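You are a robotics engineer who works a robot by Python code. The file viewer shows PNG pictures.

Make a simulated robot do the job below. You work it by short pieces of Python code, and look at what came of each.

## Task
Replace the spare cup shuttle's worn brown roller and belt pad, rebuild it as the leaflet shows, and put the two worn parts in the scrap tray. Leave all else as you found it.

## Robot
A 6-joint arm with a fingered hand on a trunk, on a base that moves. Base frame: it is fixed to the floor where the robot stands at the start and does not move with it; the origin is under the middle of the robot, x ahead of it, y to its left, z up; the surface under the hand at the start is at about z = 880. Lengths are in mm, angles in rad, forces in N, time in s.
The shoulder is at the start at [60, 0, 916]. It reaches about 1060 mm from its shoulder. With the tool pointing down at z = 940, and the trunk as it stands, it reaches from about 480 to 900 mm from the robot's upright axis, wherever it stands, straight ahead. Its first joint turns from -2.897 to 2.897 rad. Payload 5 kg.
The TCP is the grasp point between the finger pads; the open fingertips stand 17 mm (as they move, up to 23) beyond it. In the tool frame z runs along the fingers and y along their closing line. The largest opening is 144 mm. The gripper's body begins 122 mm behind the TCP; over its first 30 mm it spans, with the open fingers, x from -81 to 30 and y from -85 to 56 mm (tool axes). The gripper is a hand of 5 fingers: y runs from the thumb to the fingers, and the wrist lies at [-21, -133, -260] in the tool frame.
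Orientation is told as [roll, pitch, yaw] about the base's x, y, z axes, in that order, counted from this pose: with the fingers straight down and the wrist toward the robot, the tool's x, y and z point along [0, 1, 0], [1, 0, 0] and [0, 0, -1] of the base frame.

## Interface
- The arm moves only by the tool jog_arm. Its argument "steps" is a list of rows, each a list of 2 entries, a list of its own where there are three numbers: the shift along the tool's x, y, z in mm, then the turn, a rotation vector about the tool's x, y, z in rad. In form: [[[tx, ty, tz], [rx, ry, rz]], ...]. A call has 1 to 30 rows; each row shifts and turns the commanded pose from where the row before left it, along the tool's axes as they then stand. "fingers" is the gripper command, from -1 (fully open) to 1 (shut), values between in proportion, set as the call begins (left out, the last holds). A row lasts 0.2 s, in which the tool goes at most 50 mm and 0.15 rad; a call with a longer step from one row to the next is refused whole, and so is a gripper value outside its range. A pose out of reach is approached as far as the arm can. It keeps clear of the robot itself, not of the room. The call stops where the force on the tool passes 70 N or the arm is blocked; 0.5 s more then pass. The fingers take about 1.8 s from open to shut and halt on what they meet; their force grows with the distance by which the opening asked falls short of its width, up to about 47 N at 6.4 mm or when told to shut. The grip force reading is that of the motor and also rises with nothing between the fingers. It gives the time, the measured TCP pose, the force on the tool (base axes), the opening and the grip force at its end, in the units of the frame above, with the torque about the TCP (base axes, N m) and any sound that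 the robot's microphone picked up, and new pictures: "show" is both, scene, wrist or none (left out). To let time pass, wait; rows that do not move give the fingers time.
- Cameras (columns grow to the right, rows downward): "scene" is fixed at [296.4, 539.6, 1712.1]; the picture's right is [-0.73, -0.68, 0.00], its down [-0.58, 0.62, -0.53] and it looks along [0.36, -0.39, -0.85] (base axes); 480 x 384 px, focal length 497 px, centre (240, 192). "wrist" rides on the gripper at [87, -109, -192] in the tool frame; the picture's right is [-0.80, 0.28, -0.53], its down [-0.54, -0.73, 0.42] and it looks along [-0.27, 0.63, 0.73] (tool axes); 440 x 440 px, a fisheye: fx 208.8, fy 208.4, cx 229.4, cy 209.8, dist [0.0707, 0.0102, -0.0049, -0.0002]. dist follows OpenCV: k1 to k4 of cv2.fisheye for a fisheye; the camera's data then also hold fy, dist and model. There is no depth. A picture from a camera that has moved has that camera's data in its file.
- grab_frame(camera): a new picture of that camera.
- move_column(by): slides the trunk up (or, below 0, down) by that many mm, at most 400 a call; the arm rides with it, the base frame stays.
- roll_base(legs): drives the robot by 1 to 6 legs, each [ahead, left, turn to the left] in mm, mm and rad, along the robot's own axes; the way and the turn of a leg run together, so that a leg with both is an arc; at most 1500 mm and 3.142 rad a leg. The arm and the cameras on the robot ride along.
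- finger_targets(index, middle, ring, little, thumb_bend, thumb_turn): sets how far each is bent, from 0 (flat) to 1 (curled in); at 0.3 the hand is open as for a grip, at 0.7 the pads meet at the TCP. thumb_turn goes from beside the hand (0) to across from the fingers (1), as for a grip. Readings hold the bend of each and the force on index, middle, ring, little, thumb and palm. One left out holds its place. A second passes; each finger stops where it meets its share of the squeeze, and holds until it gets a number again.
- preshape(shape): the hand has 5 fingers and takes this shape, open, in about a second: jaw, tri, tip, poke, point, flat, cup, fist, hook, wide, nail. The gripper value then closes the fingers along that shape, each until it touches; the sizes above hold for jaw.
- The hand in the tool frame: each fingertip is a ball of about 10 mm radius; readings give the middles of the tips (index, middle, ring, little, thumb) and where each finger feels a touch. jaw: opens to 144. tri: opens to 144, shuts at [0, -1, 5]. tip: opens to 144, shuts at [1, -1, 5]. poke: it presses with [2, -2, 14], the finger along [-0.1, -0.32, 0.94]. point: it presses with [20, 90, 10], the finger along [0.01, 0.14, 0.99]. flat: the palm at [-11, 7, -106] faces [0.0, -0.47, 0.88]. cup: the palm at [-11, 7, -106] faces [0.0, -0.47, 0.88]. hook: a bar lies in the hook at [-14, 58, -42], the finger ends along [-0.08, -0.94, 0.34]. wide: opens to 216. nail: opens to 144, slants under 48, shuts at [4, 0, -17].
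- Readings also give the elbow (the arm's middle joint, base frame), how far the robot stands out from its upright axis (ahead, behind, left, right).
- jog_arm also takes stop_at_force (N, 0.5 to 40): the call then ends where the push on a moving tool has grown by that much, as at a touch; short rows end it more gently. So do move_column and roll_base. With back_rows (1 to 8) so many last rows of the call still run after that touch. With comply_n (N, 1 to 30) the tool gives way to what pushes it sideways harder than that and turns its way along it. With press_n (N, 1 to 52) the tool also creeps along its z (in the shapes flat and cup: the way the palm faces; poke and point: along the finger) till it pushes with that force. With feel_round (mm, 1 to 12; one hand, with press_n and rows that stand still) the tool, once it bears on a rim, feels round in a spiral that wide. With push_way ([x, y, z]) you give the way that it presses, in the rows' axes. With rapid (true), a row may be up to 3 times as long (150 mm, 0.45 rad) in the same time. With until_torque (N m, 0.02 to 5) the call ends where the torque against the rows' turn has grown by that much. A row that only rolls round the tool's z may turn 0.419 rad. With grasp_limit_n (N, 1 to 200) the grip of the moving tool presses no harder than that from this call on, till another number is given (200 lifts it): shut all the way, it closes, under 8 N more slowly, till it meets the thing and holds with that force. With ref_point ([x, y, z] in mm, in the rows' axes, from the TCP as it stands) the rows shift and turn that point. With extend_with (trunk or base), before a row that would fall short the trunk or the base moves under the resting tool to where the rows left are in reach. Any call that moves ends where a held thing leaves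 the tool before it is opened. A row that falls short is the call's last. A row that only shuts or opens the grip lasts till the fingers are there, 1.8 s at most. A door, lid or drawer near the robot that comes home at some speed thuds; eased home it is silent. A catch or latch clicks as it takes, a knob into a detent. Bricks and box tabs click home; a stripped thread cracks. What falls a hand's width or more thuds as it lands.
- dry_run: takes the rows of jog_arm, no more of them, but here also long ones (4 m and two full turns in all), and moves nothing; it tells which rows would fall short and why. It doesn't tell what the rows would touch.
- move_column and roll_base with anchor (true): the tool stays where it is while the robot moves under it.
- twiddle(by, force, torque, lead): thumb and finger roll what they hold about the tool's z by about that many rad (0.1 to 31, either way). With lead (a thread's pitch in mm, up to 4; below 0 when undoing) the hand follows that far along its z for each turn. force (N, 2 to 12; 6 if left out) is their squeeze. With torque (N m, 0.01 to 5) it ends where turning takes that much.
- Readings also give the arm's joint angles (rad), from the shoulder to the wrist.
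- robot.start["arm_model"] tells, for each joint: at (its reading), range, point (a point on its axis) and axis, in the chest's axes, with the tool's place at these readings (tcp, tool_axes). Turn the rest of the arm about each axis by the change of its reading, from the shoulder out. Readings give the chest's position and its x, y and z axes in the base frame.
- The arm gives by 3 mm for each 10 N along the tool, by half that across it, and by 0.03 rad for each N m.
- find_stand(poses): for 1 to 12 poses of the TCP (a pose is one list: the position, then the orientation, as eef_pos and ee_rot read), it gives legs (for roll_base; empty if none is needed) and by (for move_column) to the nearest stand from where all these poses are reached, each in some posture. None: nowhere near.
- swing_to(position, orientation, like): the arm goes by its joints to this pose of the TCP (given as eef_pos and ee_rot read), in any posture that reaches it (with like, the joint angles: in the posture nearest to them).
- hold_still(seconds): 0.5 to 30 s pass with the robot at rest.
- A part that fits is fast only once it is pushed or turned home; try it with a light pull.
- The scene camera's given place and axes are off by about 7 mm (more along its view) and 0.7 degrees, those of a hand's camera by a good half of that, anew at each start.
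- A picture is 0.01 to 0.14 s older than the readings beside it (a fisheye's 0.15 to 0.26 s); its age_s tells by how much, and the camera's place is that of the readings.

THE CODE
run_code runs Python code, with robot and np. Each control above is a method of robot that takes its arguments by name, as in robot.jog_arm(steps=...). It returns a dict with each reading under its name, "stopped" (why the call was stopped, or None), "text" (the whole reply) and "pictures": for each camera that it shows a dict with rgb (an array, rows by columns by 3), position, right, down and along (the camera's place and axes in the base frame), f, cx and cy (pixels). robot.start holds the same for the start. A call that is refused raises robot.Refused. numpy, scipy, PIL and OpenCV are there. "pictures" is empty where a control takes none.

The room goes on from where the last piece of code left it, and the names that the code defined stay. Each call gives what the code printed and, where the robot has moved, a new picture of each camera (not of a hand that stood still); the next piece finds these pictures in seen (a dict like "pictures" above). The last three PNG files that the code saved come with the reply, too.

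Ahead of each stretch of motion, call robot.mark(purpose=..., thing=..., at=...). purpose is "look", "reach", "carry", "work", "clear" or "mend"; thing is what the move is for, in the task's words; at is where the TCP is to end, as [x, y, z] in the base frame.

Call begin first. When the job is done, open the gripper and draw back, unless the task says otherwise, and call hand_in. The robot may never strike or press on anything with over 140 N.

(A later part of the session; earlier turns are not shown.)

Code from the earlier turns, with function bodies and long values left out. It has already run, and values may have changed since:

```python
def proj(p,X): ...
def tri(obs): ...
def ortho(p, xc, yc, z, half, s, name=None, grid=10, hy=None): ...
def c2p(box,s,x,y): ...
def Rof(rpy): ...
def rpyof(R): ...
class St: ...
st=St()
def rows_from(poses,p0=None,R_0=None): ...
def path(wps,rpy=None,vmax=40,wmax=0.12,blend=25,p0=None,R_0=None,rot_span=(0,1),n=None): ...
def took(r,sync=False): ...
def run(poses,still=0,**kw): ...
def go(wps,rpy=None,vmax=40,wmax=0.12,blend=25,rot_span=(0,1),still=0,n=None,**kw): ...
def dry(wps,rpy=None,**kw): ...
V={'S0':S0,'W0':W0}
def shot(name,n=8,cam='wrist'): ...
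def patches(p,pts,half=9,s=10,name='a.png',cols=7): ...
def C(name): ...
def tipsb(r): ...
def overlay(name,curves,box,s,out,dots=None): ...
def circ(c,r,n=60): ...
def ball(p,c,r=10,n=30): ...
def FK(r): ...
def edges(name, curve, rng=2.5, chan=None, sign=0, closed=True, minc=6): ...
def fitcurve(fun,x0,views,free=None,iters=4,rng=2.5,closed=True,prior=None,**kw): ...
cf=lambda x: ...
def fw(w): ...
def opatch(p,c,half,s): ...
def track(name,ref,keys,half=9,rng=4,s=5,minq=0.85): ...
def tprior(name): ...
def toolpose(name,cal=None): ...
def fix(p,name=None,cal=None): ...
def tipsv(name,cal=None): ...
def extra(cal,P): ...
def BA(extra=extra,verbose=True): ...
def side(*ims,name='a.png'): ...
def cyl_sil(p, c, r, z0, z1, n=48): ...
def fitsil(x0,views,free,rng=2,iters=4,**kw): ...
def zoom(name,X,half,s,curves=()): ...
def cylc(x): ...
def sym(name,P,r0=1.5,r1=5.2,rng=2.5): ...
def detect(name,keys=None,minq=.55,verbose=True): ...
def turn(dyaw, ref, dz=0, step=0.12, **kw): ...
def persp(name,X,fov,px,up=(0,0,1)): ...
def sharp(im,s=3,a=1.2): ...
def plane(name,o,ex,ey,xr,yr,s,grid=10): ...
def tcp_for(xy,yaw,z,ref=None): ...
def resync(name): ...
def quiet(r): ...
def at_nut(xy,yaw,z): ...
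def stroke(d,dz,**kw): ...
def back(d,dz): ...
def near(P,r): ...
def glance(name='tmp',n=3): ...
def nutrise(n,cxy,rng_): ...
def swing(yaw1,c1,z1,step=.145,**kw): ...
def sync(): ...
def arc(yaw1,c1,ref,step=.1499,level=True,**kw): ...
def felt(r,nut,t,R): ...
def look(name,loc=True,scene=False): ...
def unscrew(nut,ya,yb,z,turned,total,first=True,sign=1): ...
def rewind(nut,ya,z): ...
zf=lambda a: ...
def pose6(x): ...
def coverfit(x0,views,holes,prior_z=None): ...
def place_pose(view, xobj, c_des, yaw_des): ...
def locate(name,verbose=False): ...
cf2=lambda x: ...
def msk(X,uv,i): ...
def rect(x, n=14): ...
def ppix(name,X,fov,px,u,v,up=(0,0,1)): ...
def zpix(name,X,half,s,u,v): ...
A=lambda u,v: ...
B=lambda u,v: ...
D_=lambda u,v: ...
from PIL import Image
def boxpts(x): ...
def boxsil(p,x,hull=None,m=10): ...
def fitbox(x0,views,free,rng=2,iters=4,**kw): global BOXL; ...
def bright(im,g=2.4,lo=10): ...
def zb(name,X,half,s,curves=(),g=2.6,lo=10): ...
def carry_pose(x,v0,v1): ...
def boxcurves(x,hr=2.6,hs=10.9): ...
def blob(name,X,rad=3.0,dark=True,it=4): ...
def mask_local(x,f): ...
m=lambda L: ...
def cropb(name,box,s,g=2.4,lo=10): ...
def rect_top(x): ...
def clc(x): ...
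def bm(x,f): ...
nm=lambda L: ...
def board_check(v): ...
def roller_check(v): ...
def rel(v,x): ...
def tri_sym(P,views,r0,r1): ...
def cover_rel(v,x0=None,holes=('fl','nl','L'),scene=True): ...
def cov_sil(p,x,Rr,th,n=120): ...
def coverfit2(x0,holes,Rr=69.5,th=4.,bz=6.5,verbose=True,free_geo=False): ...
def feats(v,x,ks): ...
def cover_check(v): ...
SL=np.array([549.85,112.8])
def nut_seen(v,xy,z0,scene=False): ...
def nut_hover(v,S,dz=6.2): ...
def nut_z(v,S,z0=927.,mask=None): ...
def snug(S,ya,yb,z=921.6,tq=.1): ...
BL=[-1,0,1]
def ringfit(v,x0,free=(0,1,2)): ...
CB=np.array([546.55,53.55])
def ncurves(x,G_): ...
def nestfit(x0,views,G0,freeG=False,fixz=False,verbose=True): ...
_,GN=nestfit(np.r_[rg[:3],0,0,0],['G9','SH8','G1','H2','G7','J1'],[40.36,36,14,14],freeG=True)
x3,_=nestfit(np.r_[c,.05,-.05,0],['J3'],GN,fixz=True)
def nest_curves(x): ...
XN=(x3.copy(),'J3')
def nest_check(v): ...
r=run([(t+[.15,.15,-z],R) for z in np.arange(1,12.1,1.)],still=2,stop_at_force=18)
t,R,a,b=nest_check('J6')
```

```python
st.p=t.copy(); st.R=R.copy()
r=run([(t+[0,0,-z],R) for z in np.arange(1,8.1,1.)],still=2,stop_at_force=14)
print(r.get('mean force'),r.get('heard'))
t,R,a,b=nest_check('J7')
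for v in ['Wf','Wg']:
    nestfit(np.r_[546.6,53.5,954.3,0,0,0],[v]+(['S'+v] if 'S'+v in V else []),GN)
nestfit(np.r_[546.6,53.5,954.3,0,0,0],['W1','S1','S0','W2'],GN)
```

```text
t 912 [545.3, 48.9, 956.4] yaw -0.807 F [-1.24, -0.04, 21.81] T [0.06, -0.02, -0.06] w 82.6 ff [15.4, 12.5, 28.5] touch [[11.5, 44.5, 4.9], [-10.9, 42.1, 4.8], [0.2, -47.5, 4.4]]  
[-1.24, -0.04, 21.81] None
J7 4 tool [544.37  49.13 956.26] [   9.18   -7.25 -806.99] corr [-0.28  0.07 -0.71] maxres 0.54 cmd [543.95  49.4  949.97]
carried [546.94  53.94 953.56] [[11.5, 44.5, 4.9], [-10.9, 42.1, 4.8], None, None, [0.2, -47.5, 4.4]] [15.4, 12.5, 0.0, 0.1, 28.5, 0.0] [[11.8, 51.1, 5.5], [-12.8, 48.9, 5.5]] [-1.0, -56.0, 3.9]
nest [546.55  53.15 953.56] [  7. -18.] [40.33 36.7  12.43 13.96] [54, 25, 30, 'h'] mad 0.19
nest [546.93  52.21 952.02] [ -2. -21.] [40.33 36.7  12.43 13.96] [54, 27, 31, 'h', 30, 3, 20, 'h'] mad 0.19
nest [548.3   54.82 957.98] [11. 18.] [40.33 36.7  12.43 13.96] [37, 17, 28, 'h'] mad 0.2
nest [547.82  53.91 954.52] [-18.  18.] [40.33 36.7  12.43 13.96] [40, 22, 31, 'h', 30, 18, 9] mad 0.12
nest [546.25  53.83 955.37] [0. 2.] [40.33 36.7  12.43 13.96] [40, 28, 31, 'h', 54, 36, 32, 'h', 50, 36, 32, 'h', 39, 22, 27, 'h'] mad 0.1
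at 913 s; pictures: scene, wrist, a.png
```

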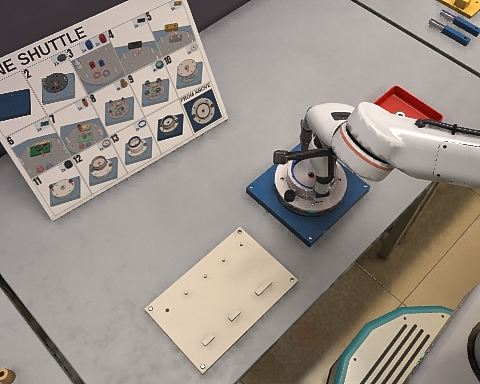

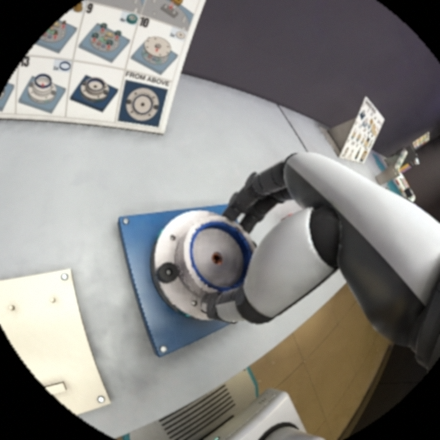

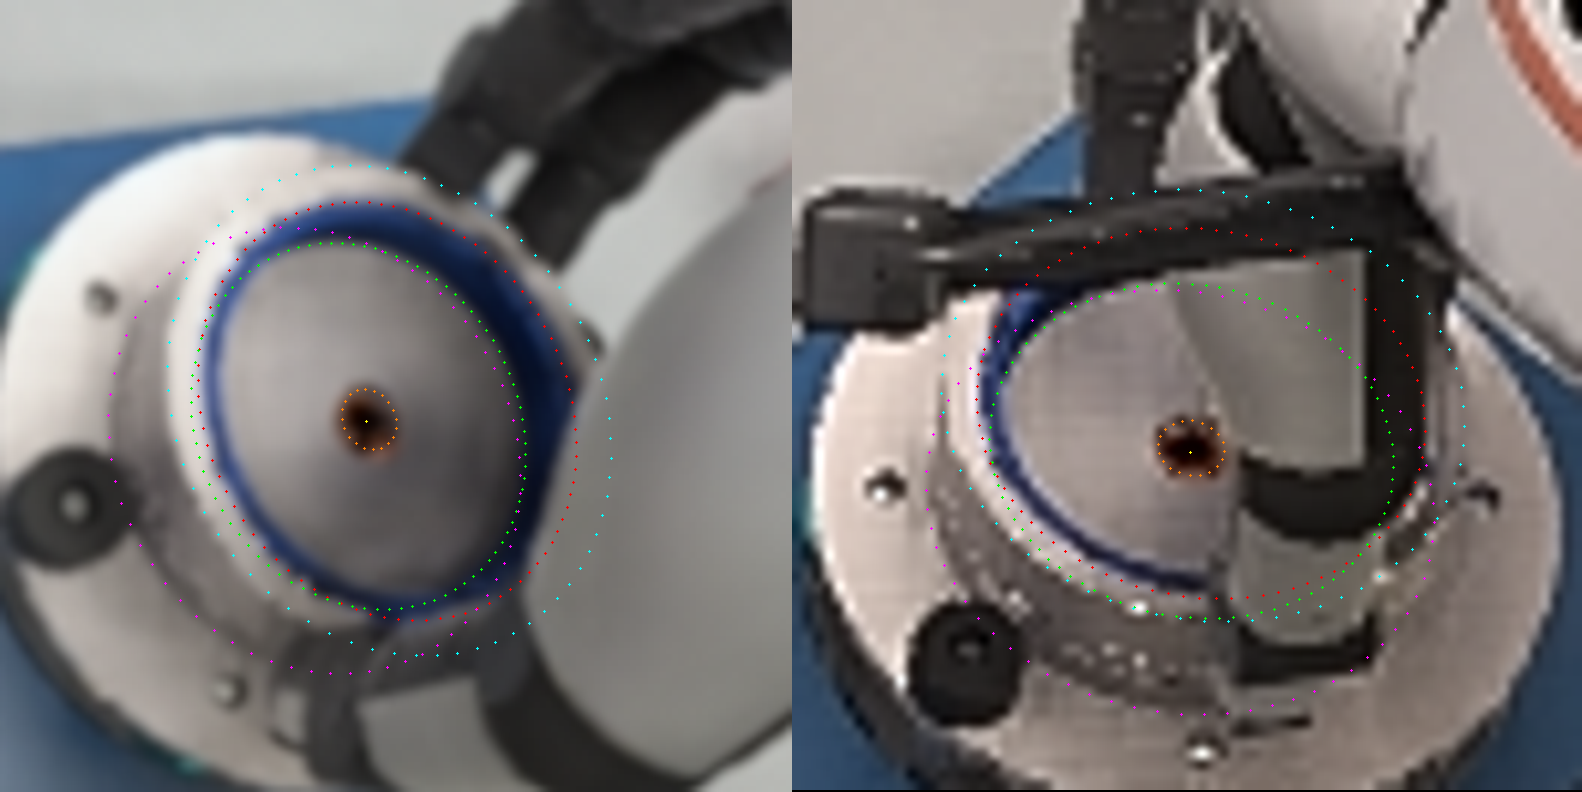

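```python
st.p=t.copy(); st.R=R.copy()
r=run([(t+[0,0,z],R) for z in (4,8,11.5)],still=2)
f0=r.get('mean force',r['force'])[2]; print(f0)
t1=st.p.copy()
if f0>-2.5:
    r=run([(t1+[0,0,z],R) for z in np.arange(1,7.1,1.)],still=2,stop_at_force=float(np.clip(f0+3.6,1,20)))
r=took(robot.hold_still(seconds=.5)); print(r.get('mean force'),r.get('heard'))
t,R,a,b=nest_check('J8')
```

```text
t 914 [544.9, 49.5, 958.4] yaw -0.807 F [2.2, -0.98, 2.93] T [-0.05, -0.1, -0.01] w 82.7 ff [16.6, 12.3, 26.2] touch [[12.9, 44.8, 5.0], [-10.9, 44.0, 4.8], [0.1, -48.1, 4.5]]  
2.93
t 916 [544.9, 49.4, 959.0] yaw -0.806 F [-0.2, -0.1, -5.7] T [-0.01, -0.11, 0.03] w 82.7 ff [15.0, 11.6, 26.4] touch [[12.5, 44.2, 4.6], [-11.6, 43.5, 5.2], [-0.1, -48.1, 4.1]]  stopped in row 8: the force on the tool changed by as much as was asked; the commanded pose now lies on the row's line, as far along as the tool got
t 916 [544.9, 49.4, 959.0] yaw -0.806 F [0.2, 0.18, -5.41] T [-0.03, -0.08, 0.02] w 82.7 ff [14.9, 11.5, 26.3] touch [[12.5, 43.6, 4.9], [-11.2, 43.2, 4.6], [0.8, -48.0, 3.4]]  
[0.2, 0.18, -5.41] None
J8 4 tool [544.49  49.75 958.37] [  -0.55   -3.38 -805.65] corr [-0.12  0.39 -0.85] maxres 0.29 cmd [544.9  49.4 959. ]
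carried [547.02  54.55 955.63] [[12.5, 43.6, 4.9], [-11.2, 43.2, 4.6], None, None, [0.8, -48.0, 3.4]] [14.9, 11.5, 0.0, 0.0, 26.3, 0.0] [[13.1, 50.9, 6.2], [-12.8, 48.9, 5.5]] [-1.0, -56.0, 3.9]
nest [546.74  54.35 955.63] [12. -3.] [40.33 36.7  12.43 13.96] [52, 28, 24, 'h'] mad 0.11
nest [547.18  52.86 953.07] [ -2. -10.] [40.33 36.7  12.43 13.96] [54, 29, 25, 'h', 31, 5, 17, 'h'] mad 0.11
at 916 s; pictures: scene, wrist, a.png
```

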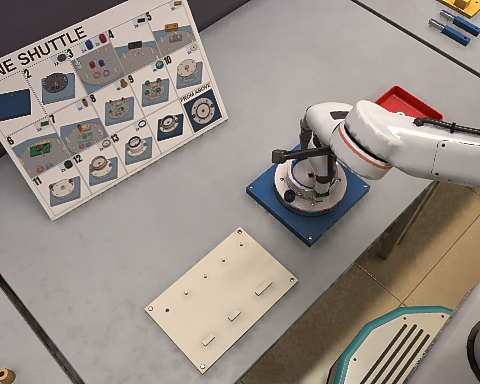

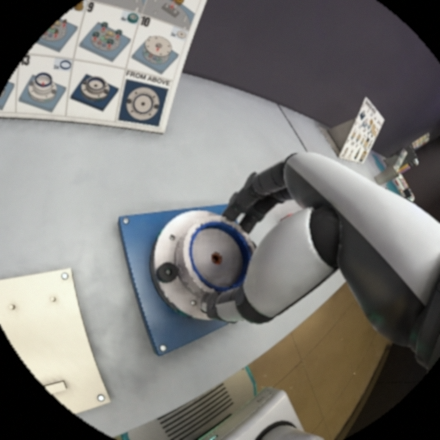

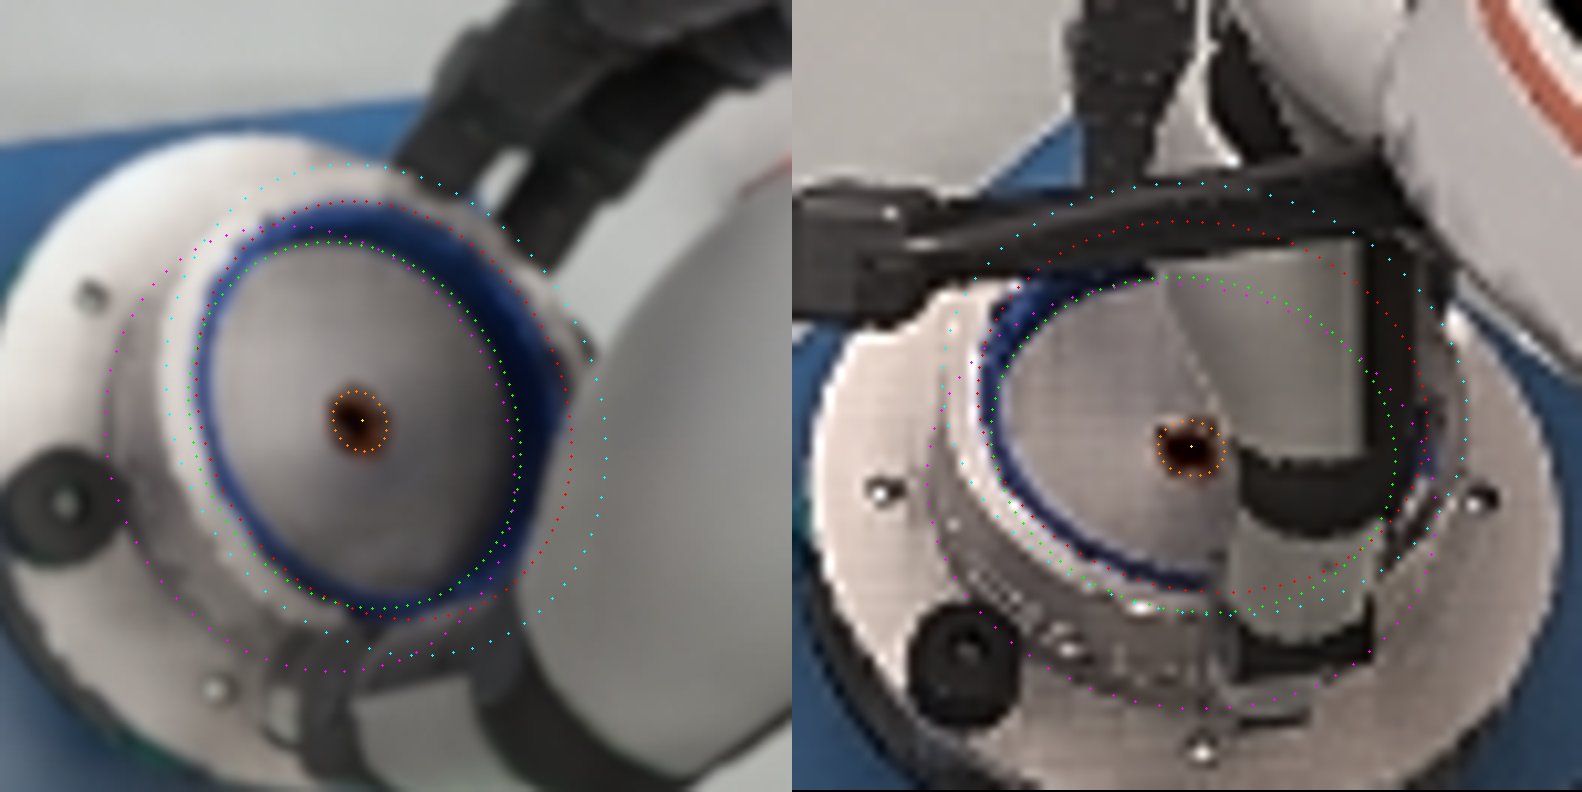

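```python
st.p=t.copy(); st.R=R.copy()
END=np.array([490.,-60.,1040.])
robot.mark(purpose='clear',thing='nest',at=list(map(float,END)))
r=run([(t+[0,0,-1.5],R),(t+[0,0,-2.5],R)])
r=run([],still=3,fingers=fw(120))
k=0
while max(r['finger forces'])>.6 and k<3: r=run([],still=2); k+=1
if max(r['finger forces'])<.6:
    sync()
    r=go([np.r_[st.p[:2],1015],END],rpy=[0,0,-.3],vmax=30,blend=25,rot_span=(.35,1),still=2,fingers=-1)
look('K1',scene=True)
fin,_=nestfit(np.r_[546.6,53.5,955,0,0,0],['K1','SK1'],GN)
for v in ['SK1','S0','SK1']: nestfit(np.r_[546.4,53.7,955.3,0,0,0],[v],GN,fixz=True)
print(nut_z('SK1',SL),nut_z('S0',SL))
side(zb('S0',np.r_[546,53,930],55,7.5,g=1.05,lo=0),zb('SK1',np.r_[546,53,930],55,7.5,g=1.05,lo=0))
side(sharp(persp('K1',[546.5,53.6,930],.75,800),4,.7),Image.fromarray(V['K1']['rgb']).resize((800,800),Image.LANCZOS),name='b.png')
side(Image.fromarray(V['S0']['rgb']).resize((900,720),Image.LANCZOS),Image.fromarray(V['SK1']['rgb']).resize((900,720),Image.LANCZOS),name='c.png')
```

```text
t 917 [544.1, 48.7, 957.9] yaw -0.808 F [-1.3, 0.4, 2.7] T [-0.05, -0.11, -0.02] w 82.7 ff [14.8, 11.5, 26.6] touch [[11.3, 44.1, 4.8], [-11.2, 41.8, 5.0], [0.2, -47.5, 4.1]]  
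t 920 [543.7, 48.6, 957.5] yaw -0.808 F [0.11, 0.18, -0.03] T [0.0, -0.01, 0.0] w 119.0 ff [0.0, 0.1, 0.0] touch []  
t 922 [491.7, -60.7, 1041.7] yaw -0.295 F [-0.3, -0.2, -0.05] T [-0.04, 0.01, 0.02] w 139.0 ff [0.0, 0.0, 0.0] touch []  
K1 5 tool [ 490.91  -60.02 1041.45] [   0.19    1.04 -295.53] corr [-0.58 -0.08 -0.01] maxres 0.42 cmd [ 490.  -60. 1040.]
nest [546.3   53.47 954.98] [ -0. -11.] [40.33 36.7  12.43 13.96] [53, 37, 31, 'h', 45, 37, 31, 'h'] mad 0.1
nest [547.33  51.21 955.3 ] [77. 30.] [40.33 36.7  12.43 13.96] [51, 36, 31, 'h'] mad 0.2
nest [546.23  53.76 955.3 ] [-2. -3.] [40.33 36.7  12.43 13.96] [51, 36, 32, 'h'] mad 0.1
nest [547.33  51.21 955.3 ] [77. 30.] [40.33 36.7  12.43 13.96] [51, 36, 31, 'h'] mad 0.2
(np.float64(925.75), np.float64(10.02), 48) (np.float64(925.81), np.float64(10.05), 47)
at 922 s; pictures: scene, wrist, a.png, b.png, c.png
```

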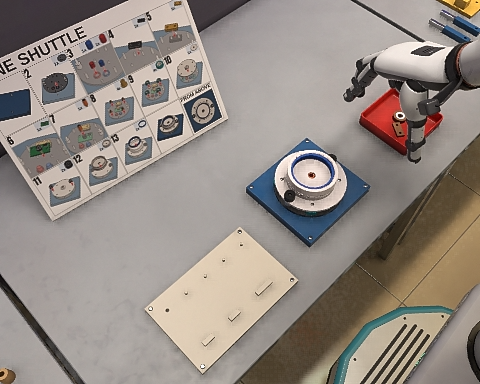

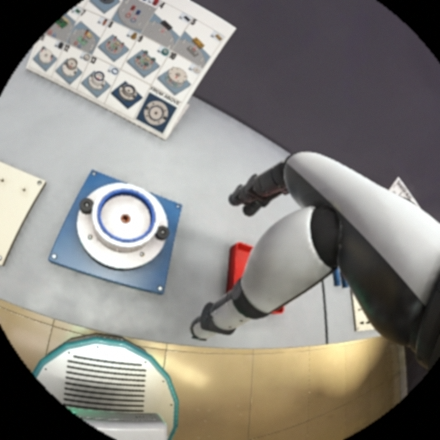

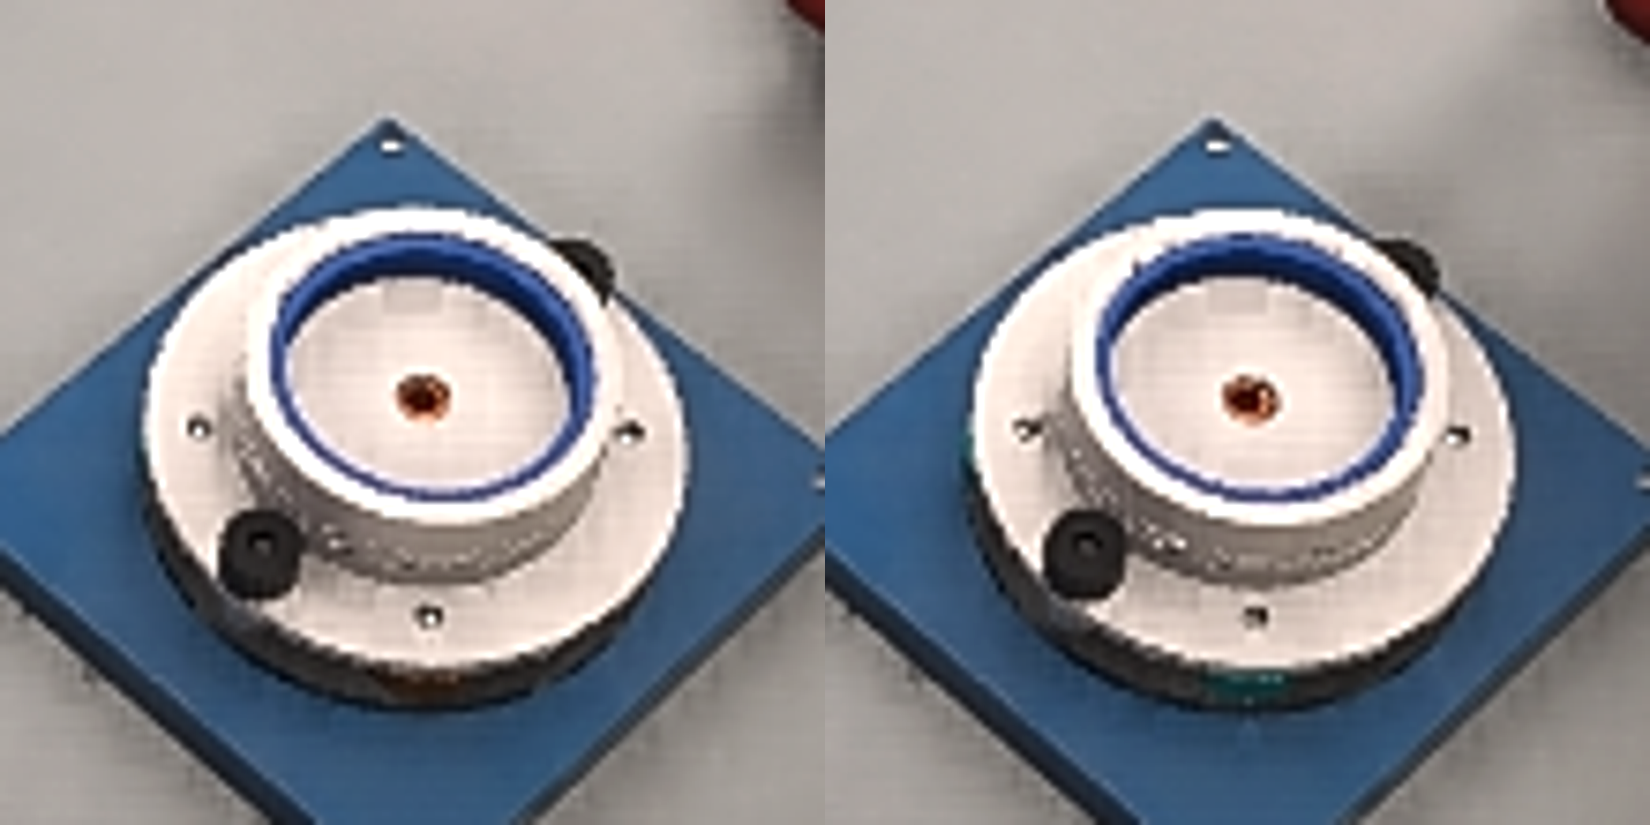

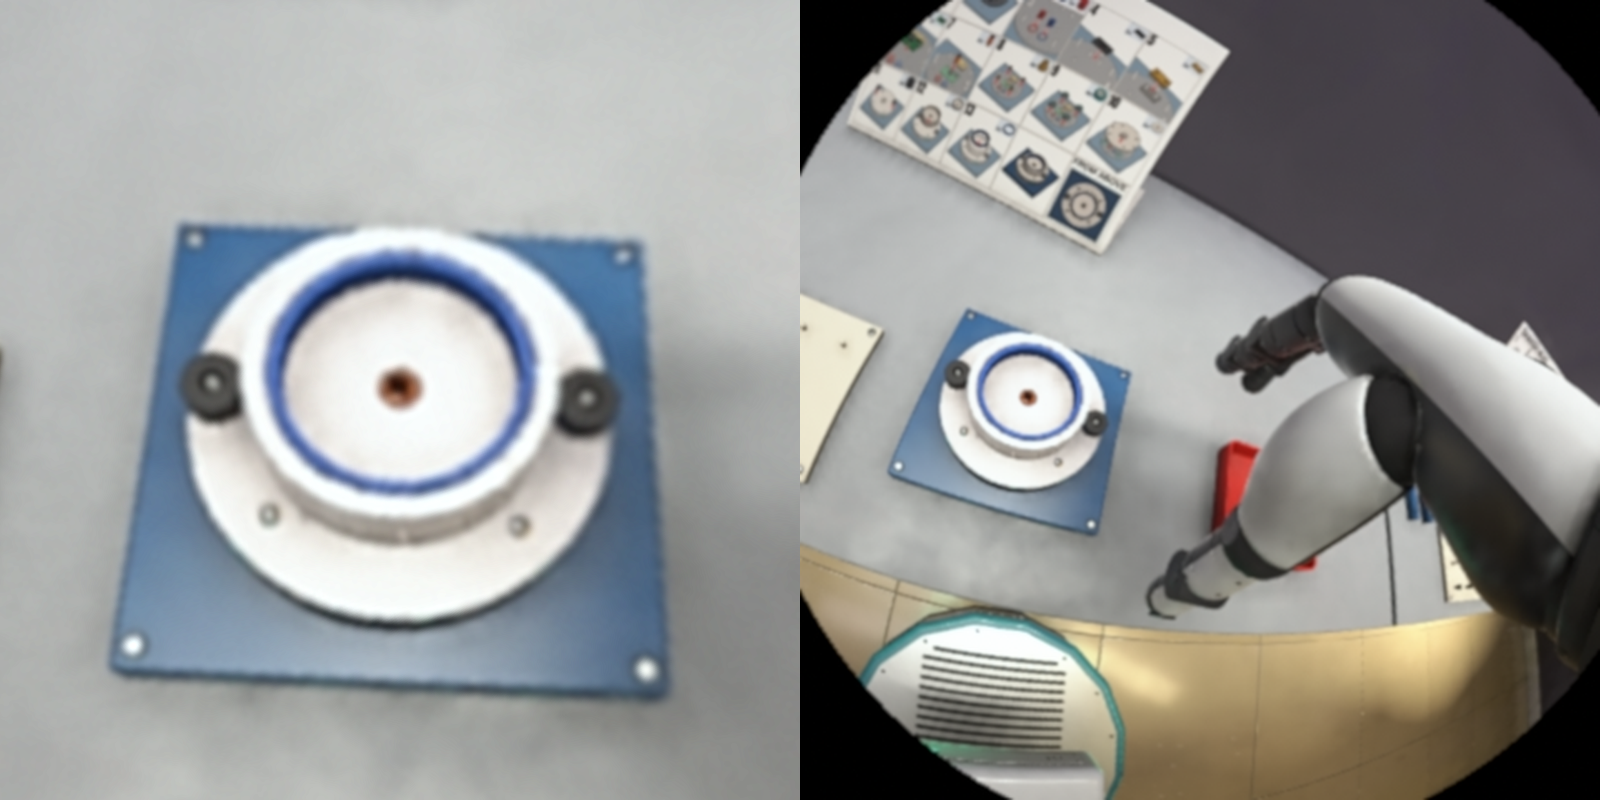

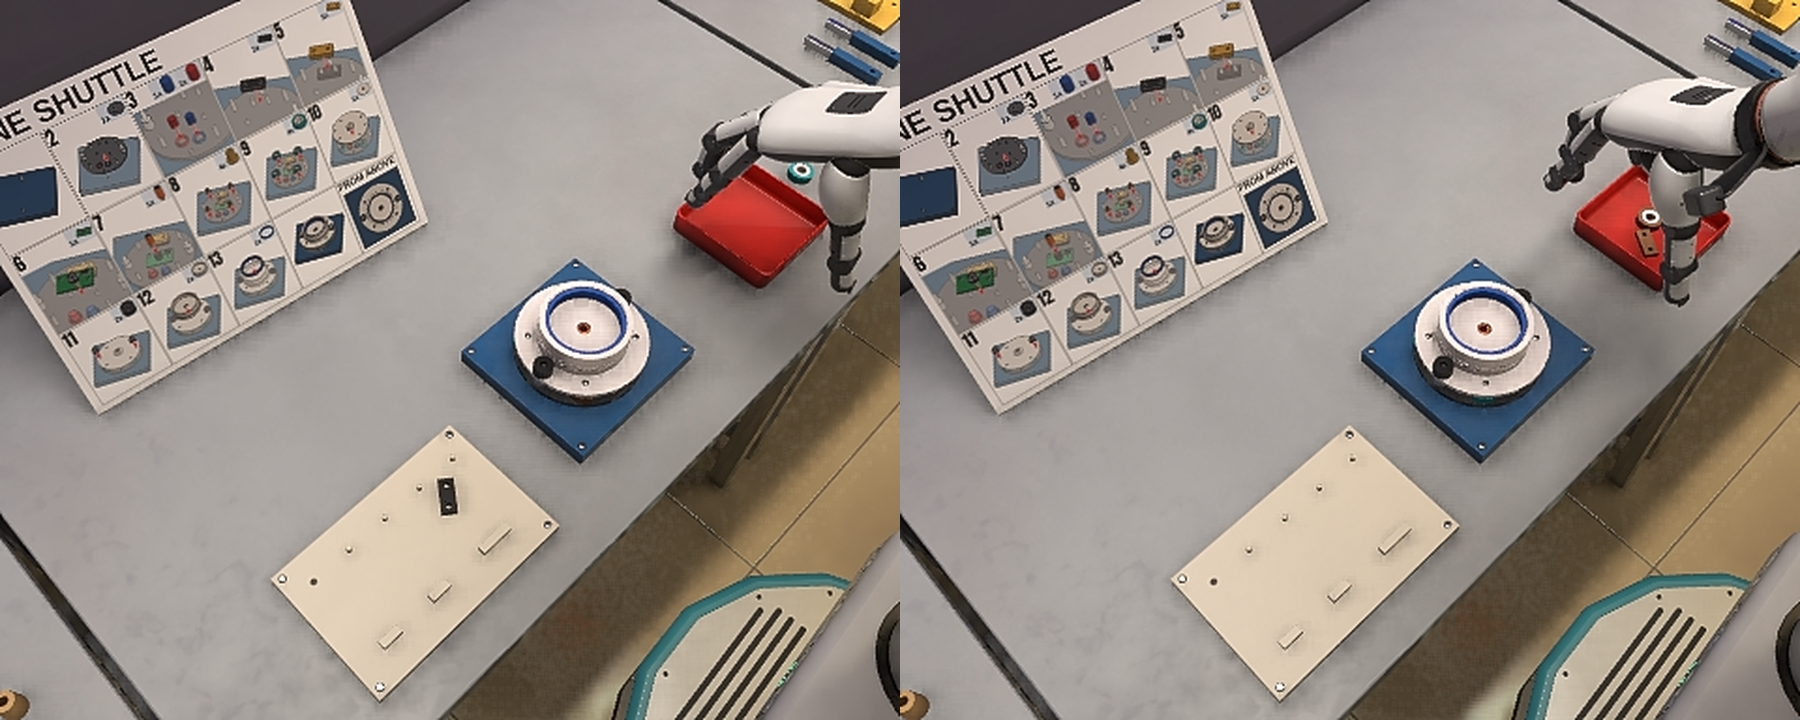

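```python
cv=circ([546.25,53.75,955.3],40.33,72)
E={}
for v in ['S0','SK1']:
    i,uv,n=edges(v,cv,2,chan=BL); d=np.full(72,np.nan); d[i]=((uv-proj(C(v),cv[i]))*n).sum(1); E[v]=d
dd=E['SK1']-E['S0']; print('edge shift px by sector',np.round([np.nanmean(dd[k*9:(k+1)*9]) for k in range(8)],2))
for v in ['S0','SK1']: fitcurve(cf,[546.3,53.6,955.3,40.33],{v:None},free=[0,1],rng=2,chan=BL)
print(st.r['gripper_width'],st.r['finger forces'])
side(zb('SK1',np.r_[513,-228,890],45,8,g=1.1,lo=0),sharp(persp('E4',[513,-228,890],.9,720),4,.6))
```

```text
edge shift px by sector [ 0.08  0.01  0.02  0.22  0.35 -0.04  0.01  0.06]
fit [546.41  53.42 955.3   40.33] n [95] mad 0.10
fit [546.26  53.42 955.3   40.33] n [96] mad 0.10
139.0 [0.0, 0.0, 0.0, 0.0, 0.0, 0.1]
at 922 s; pictures: a.png
```

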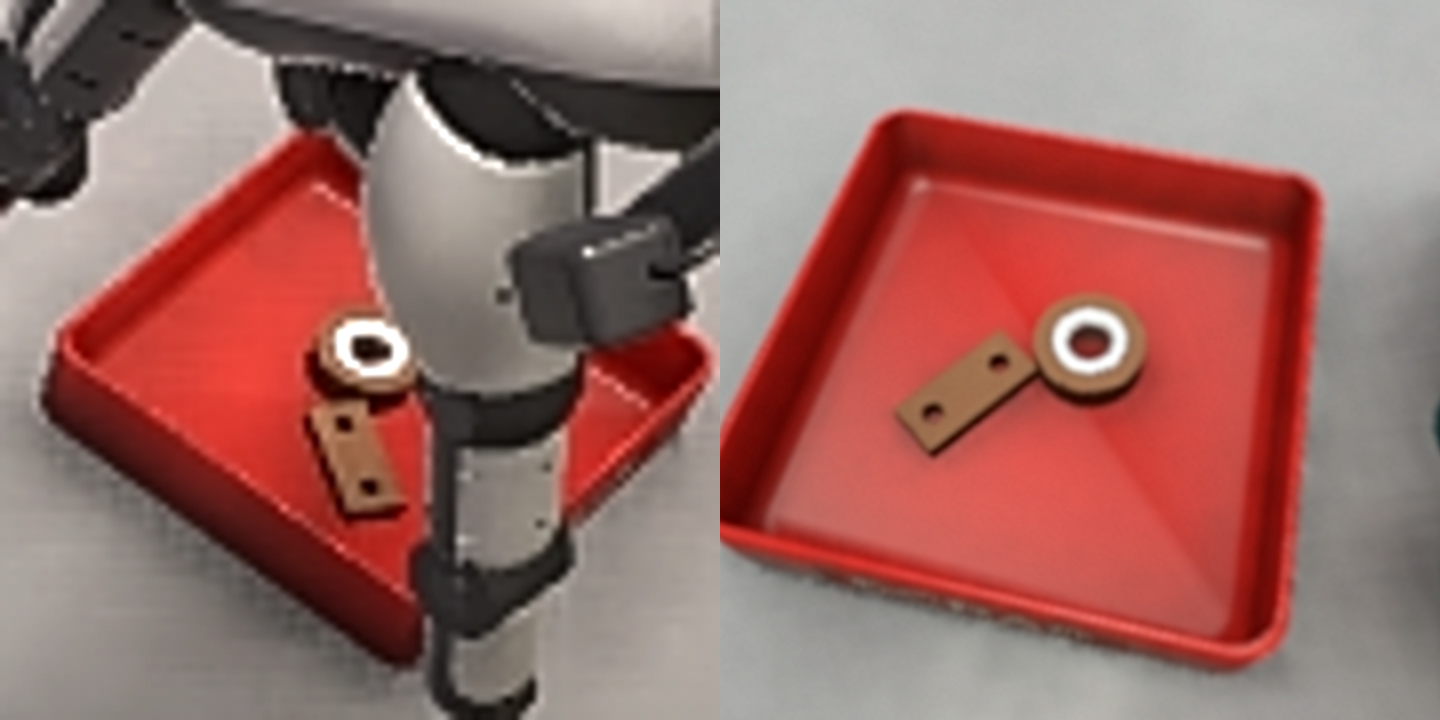

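Request:
hand_in()

```text
Handed in.
```

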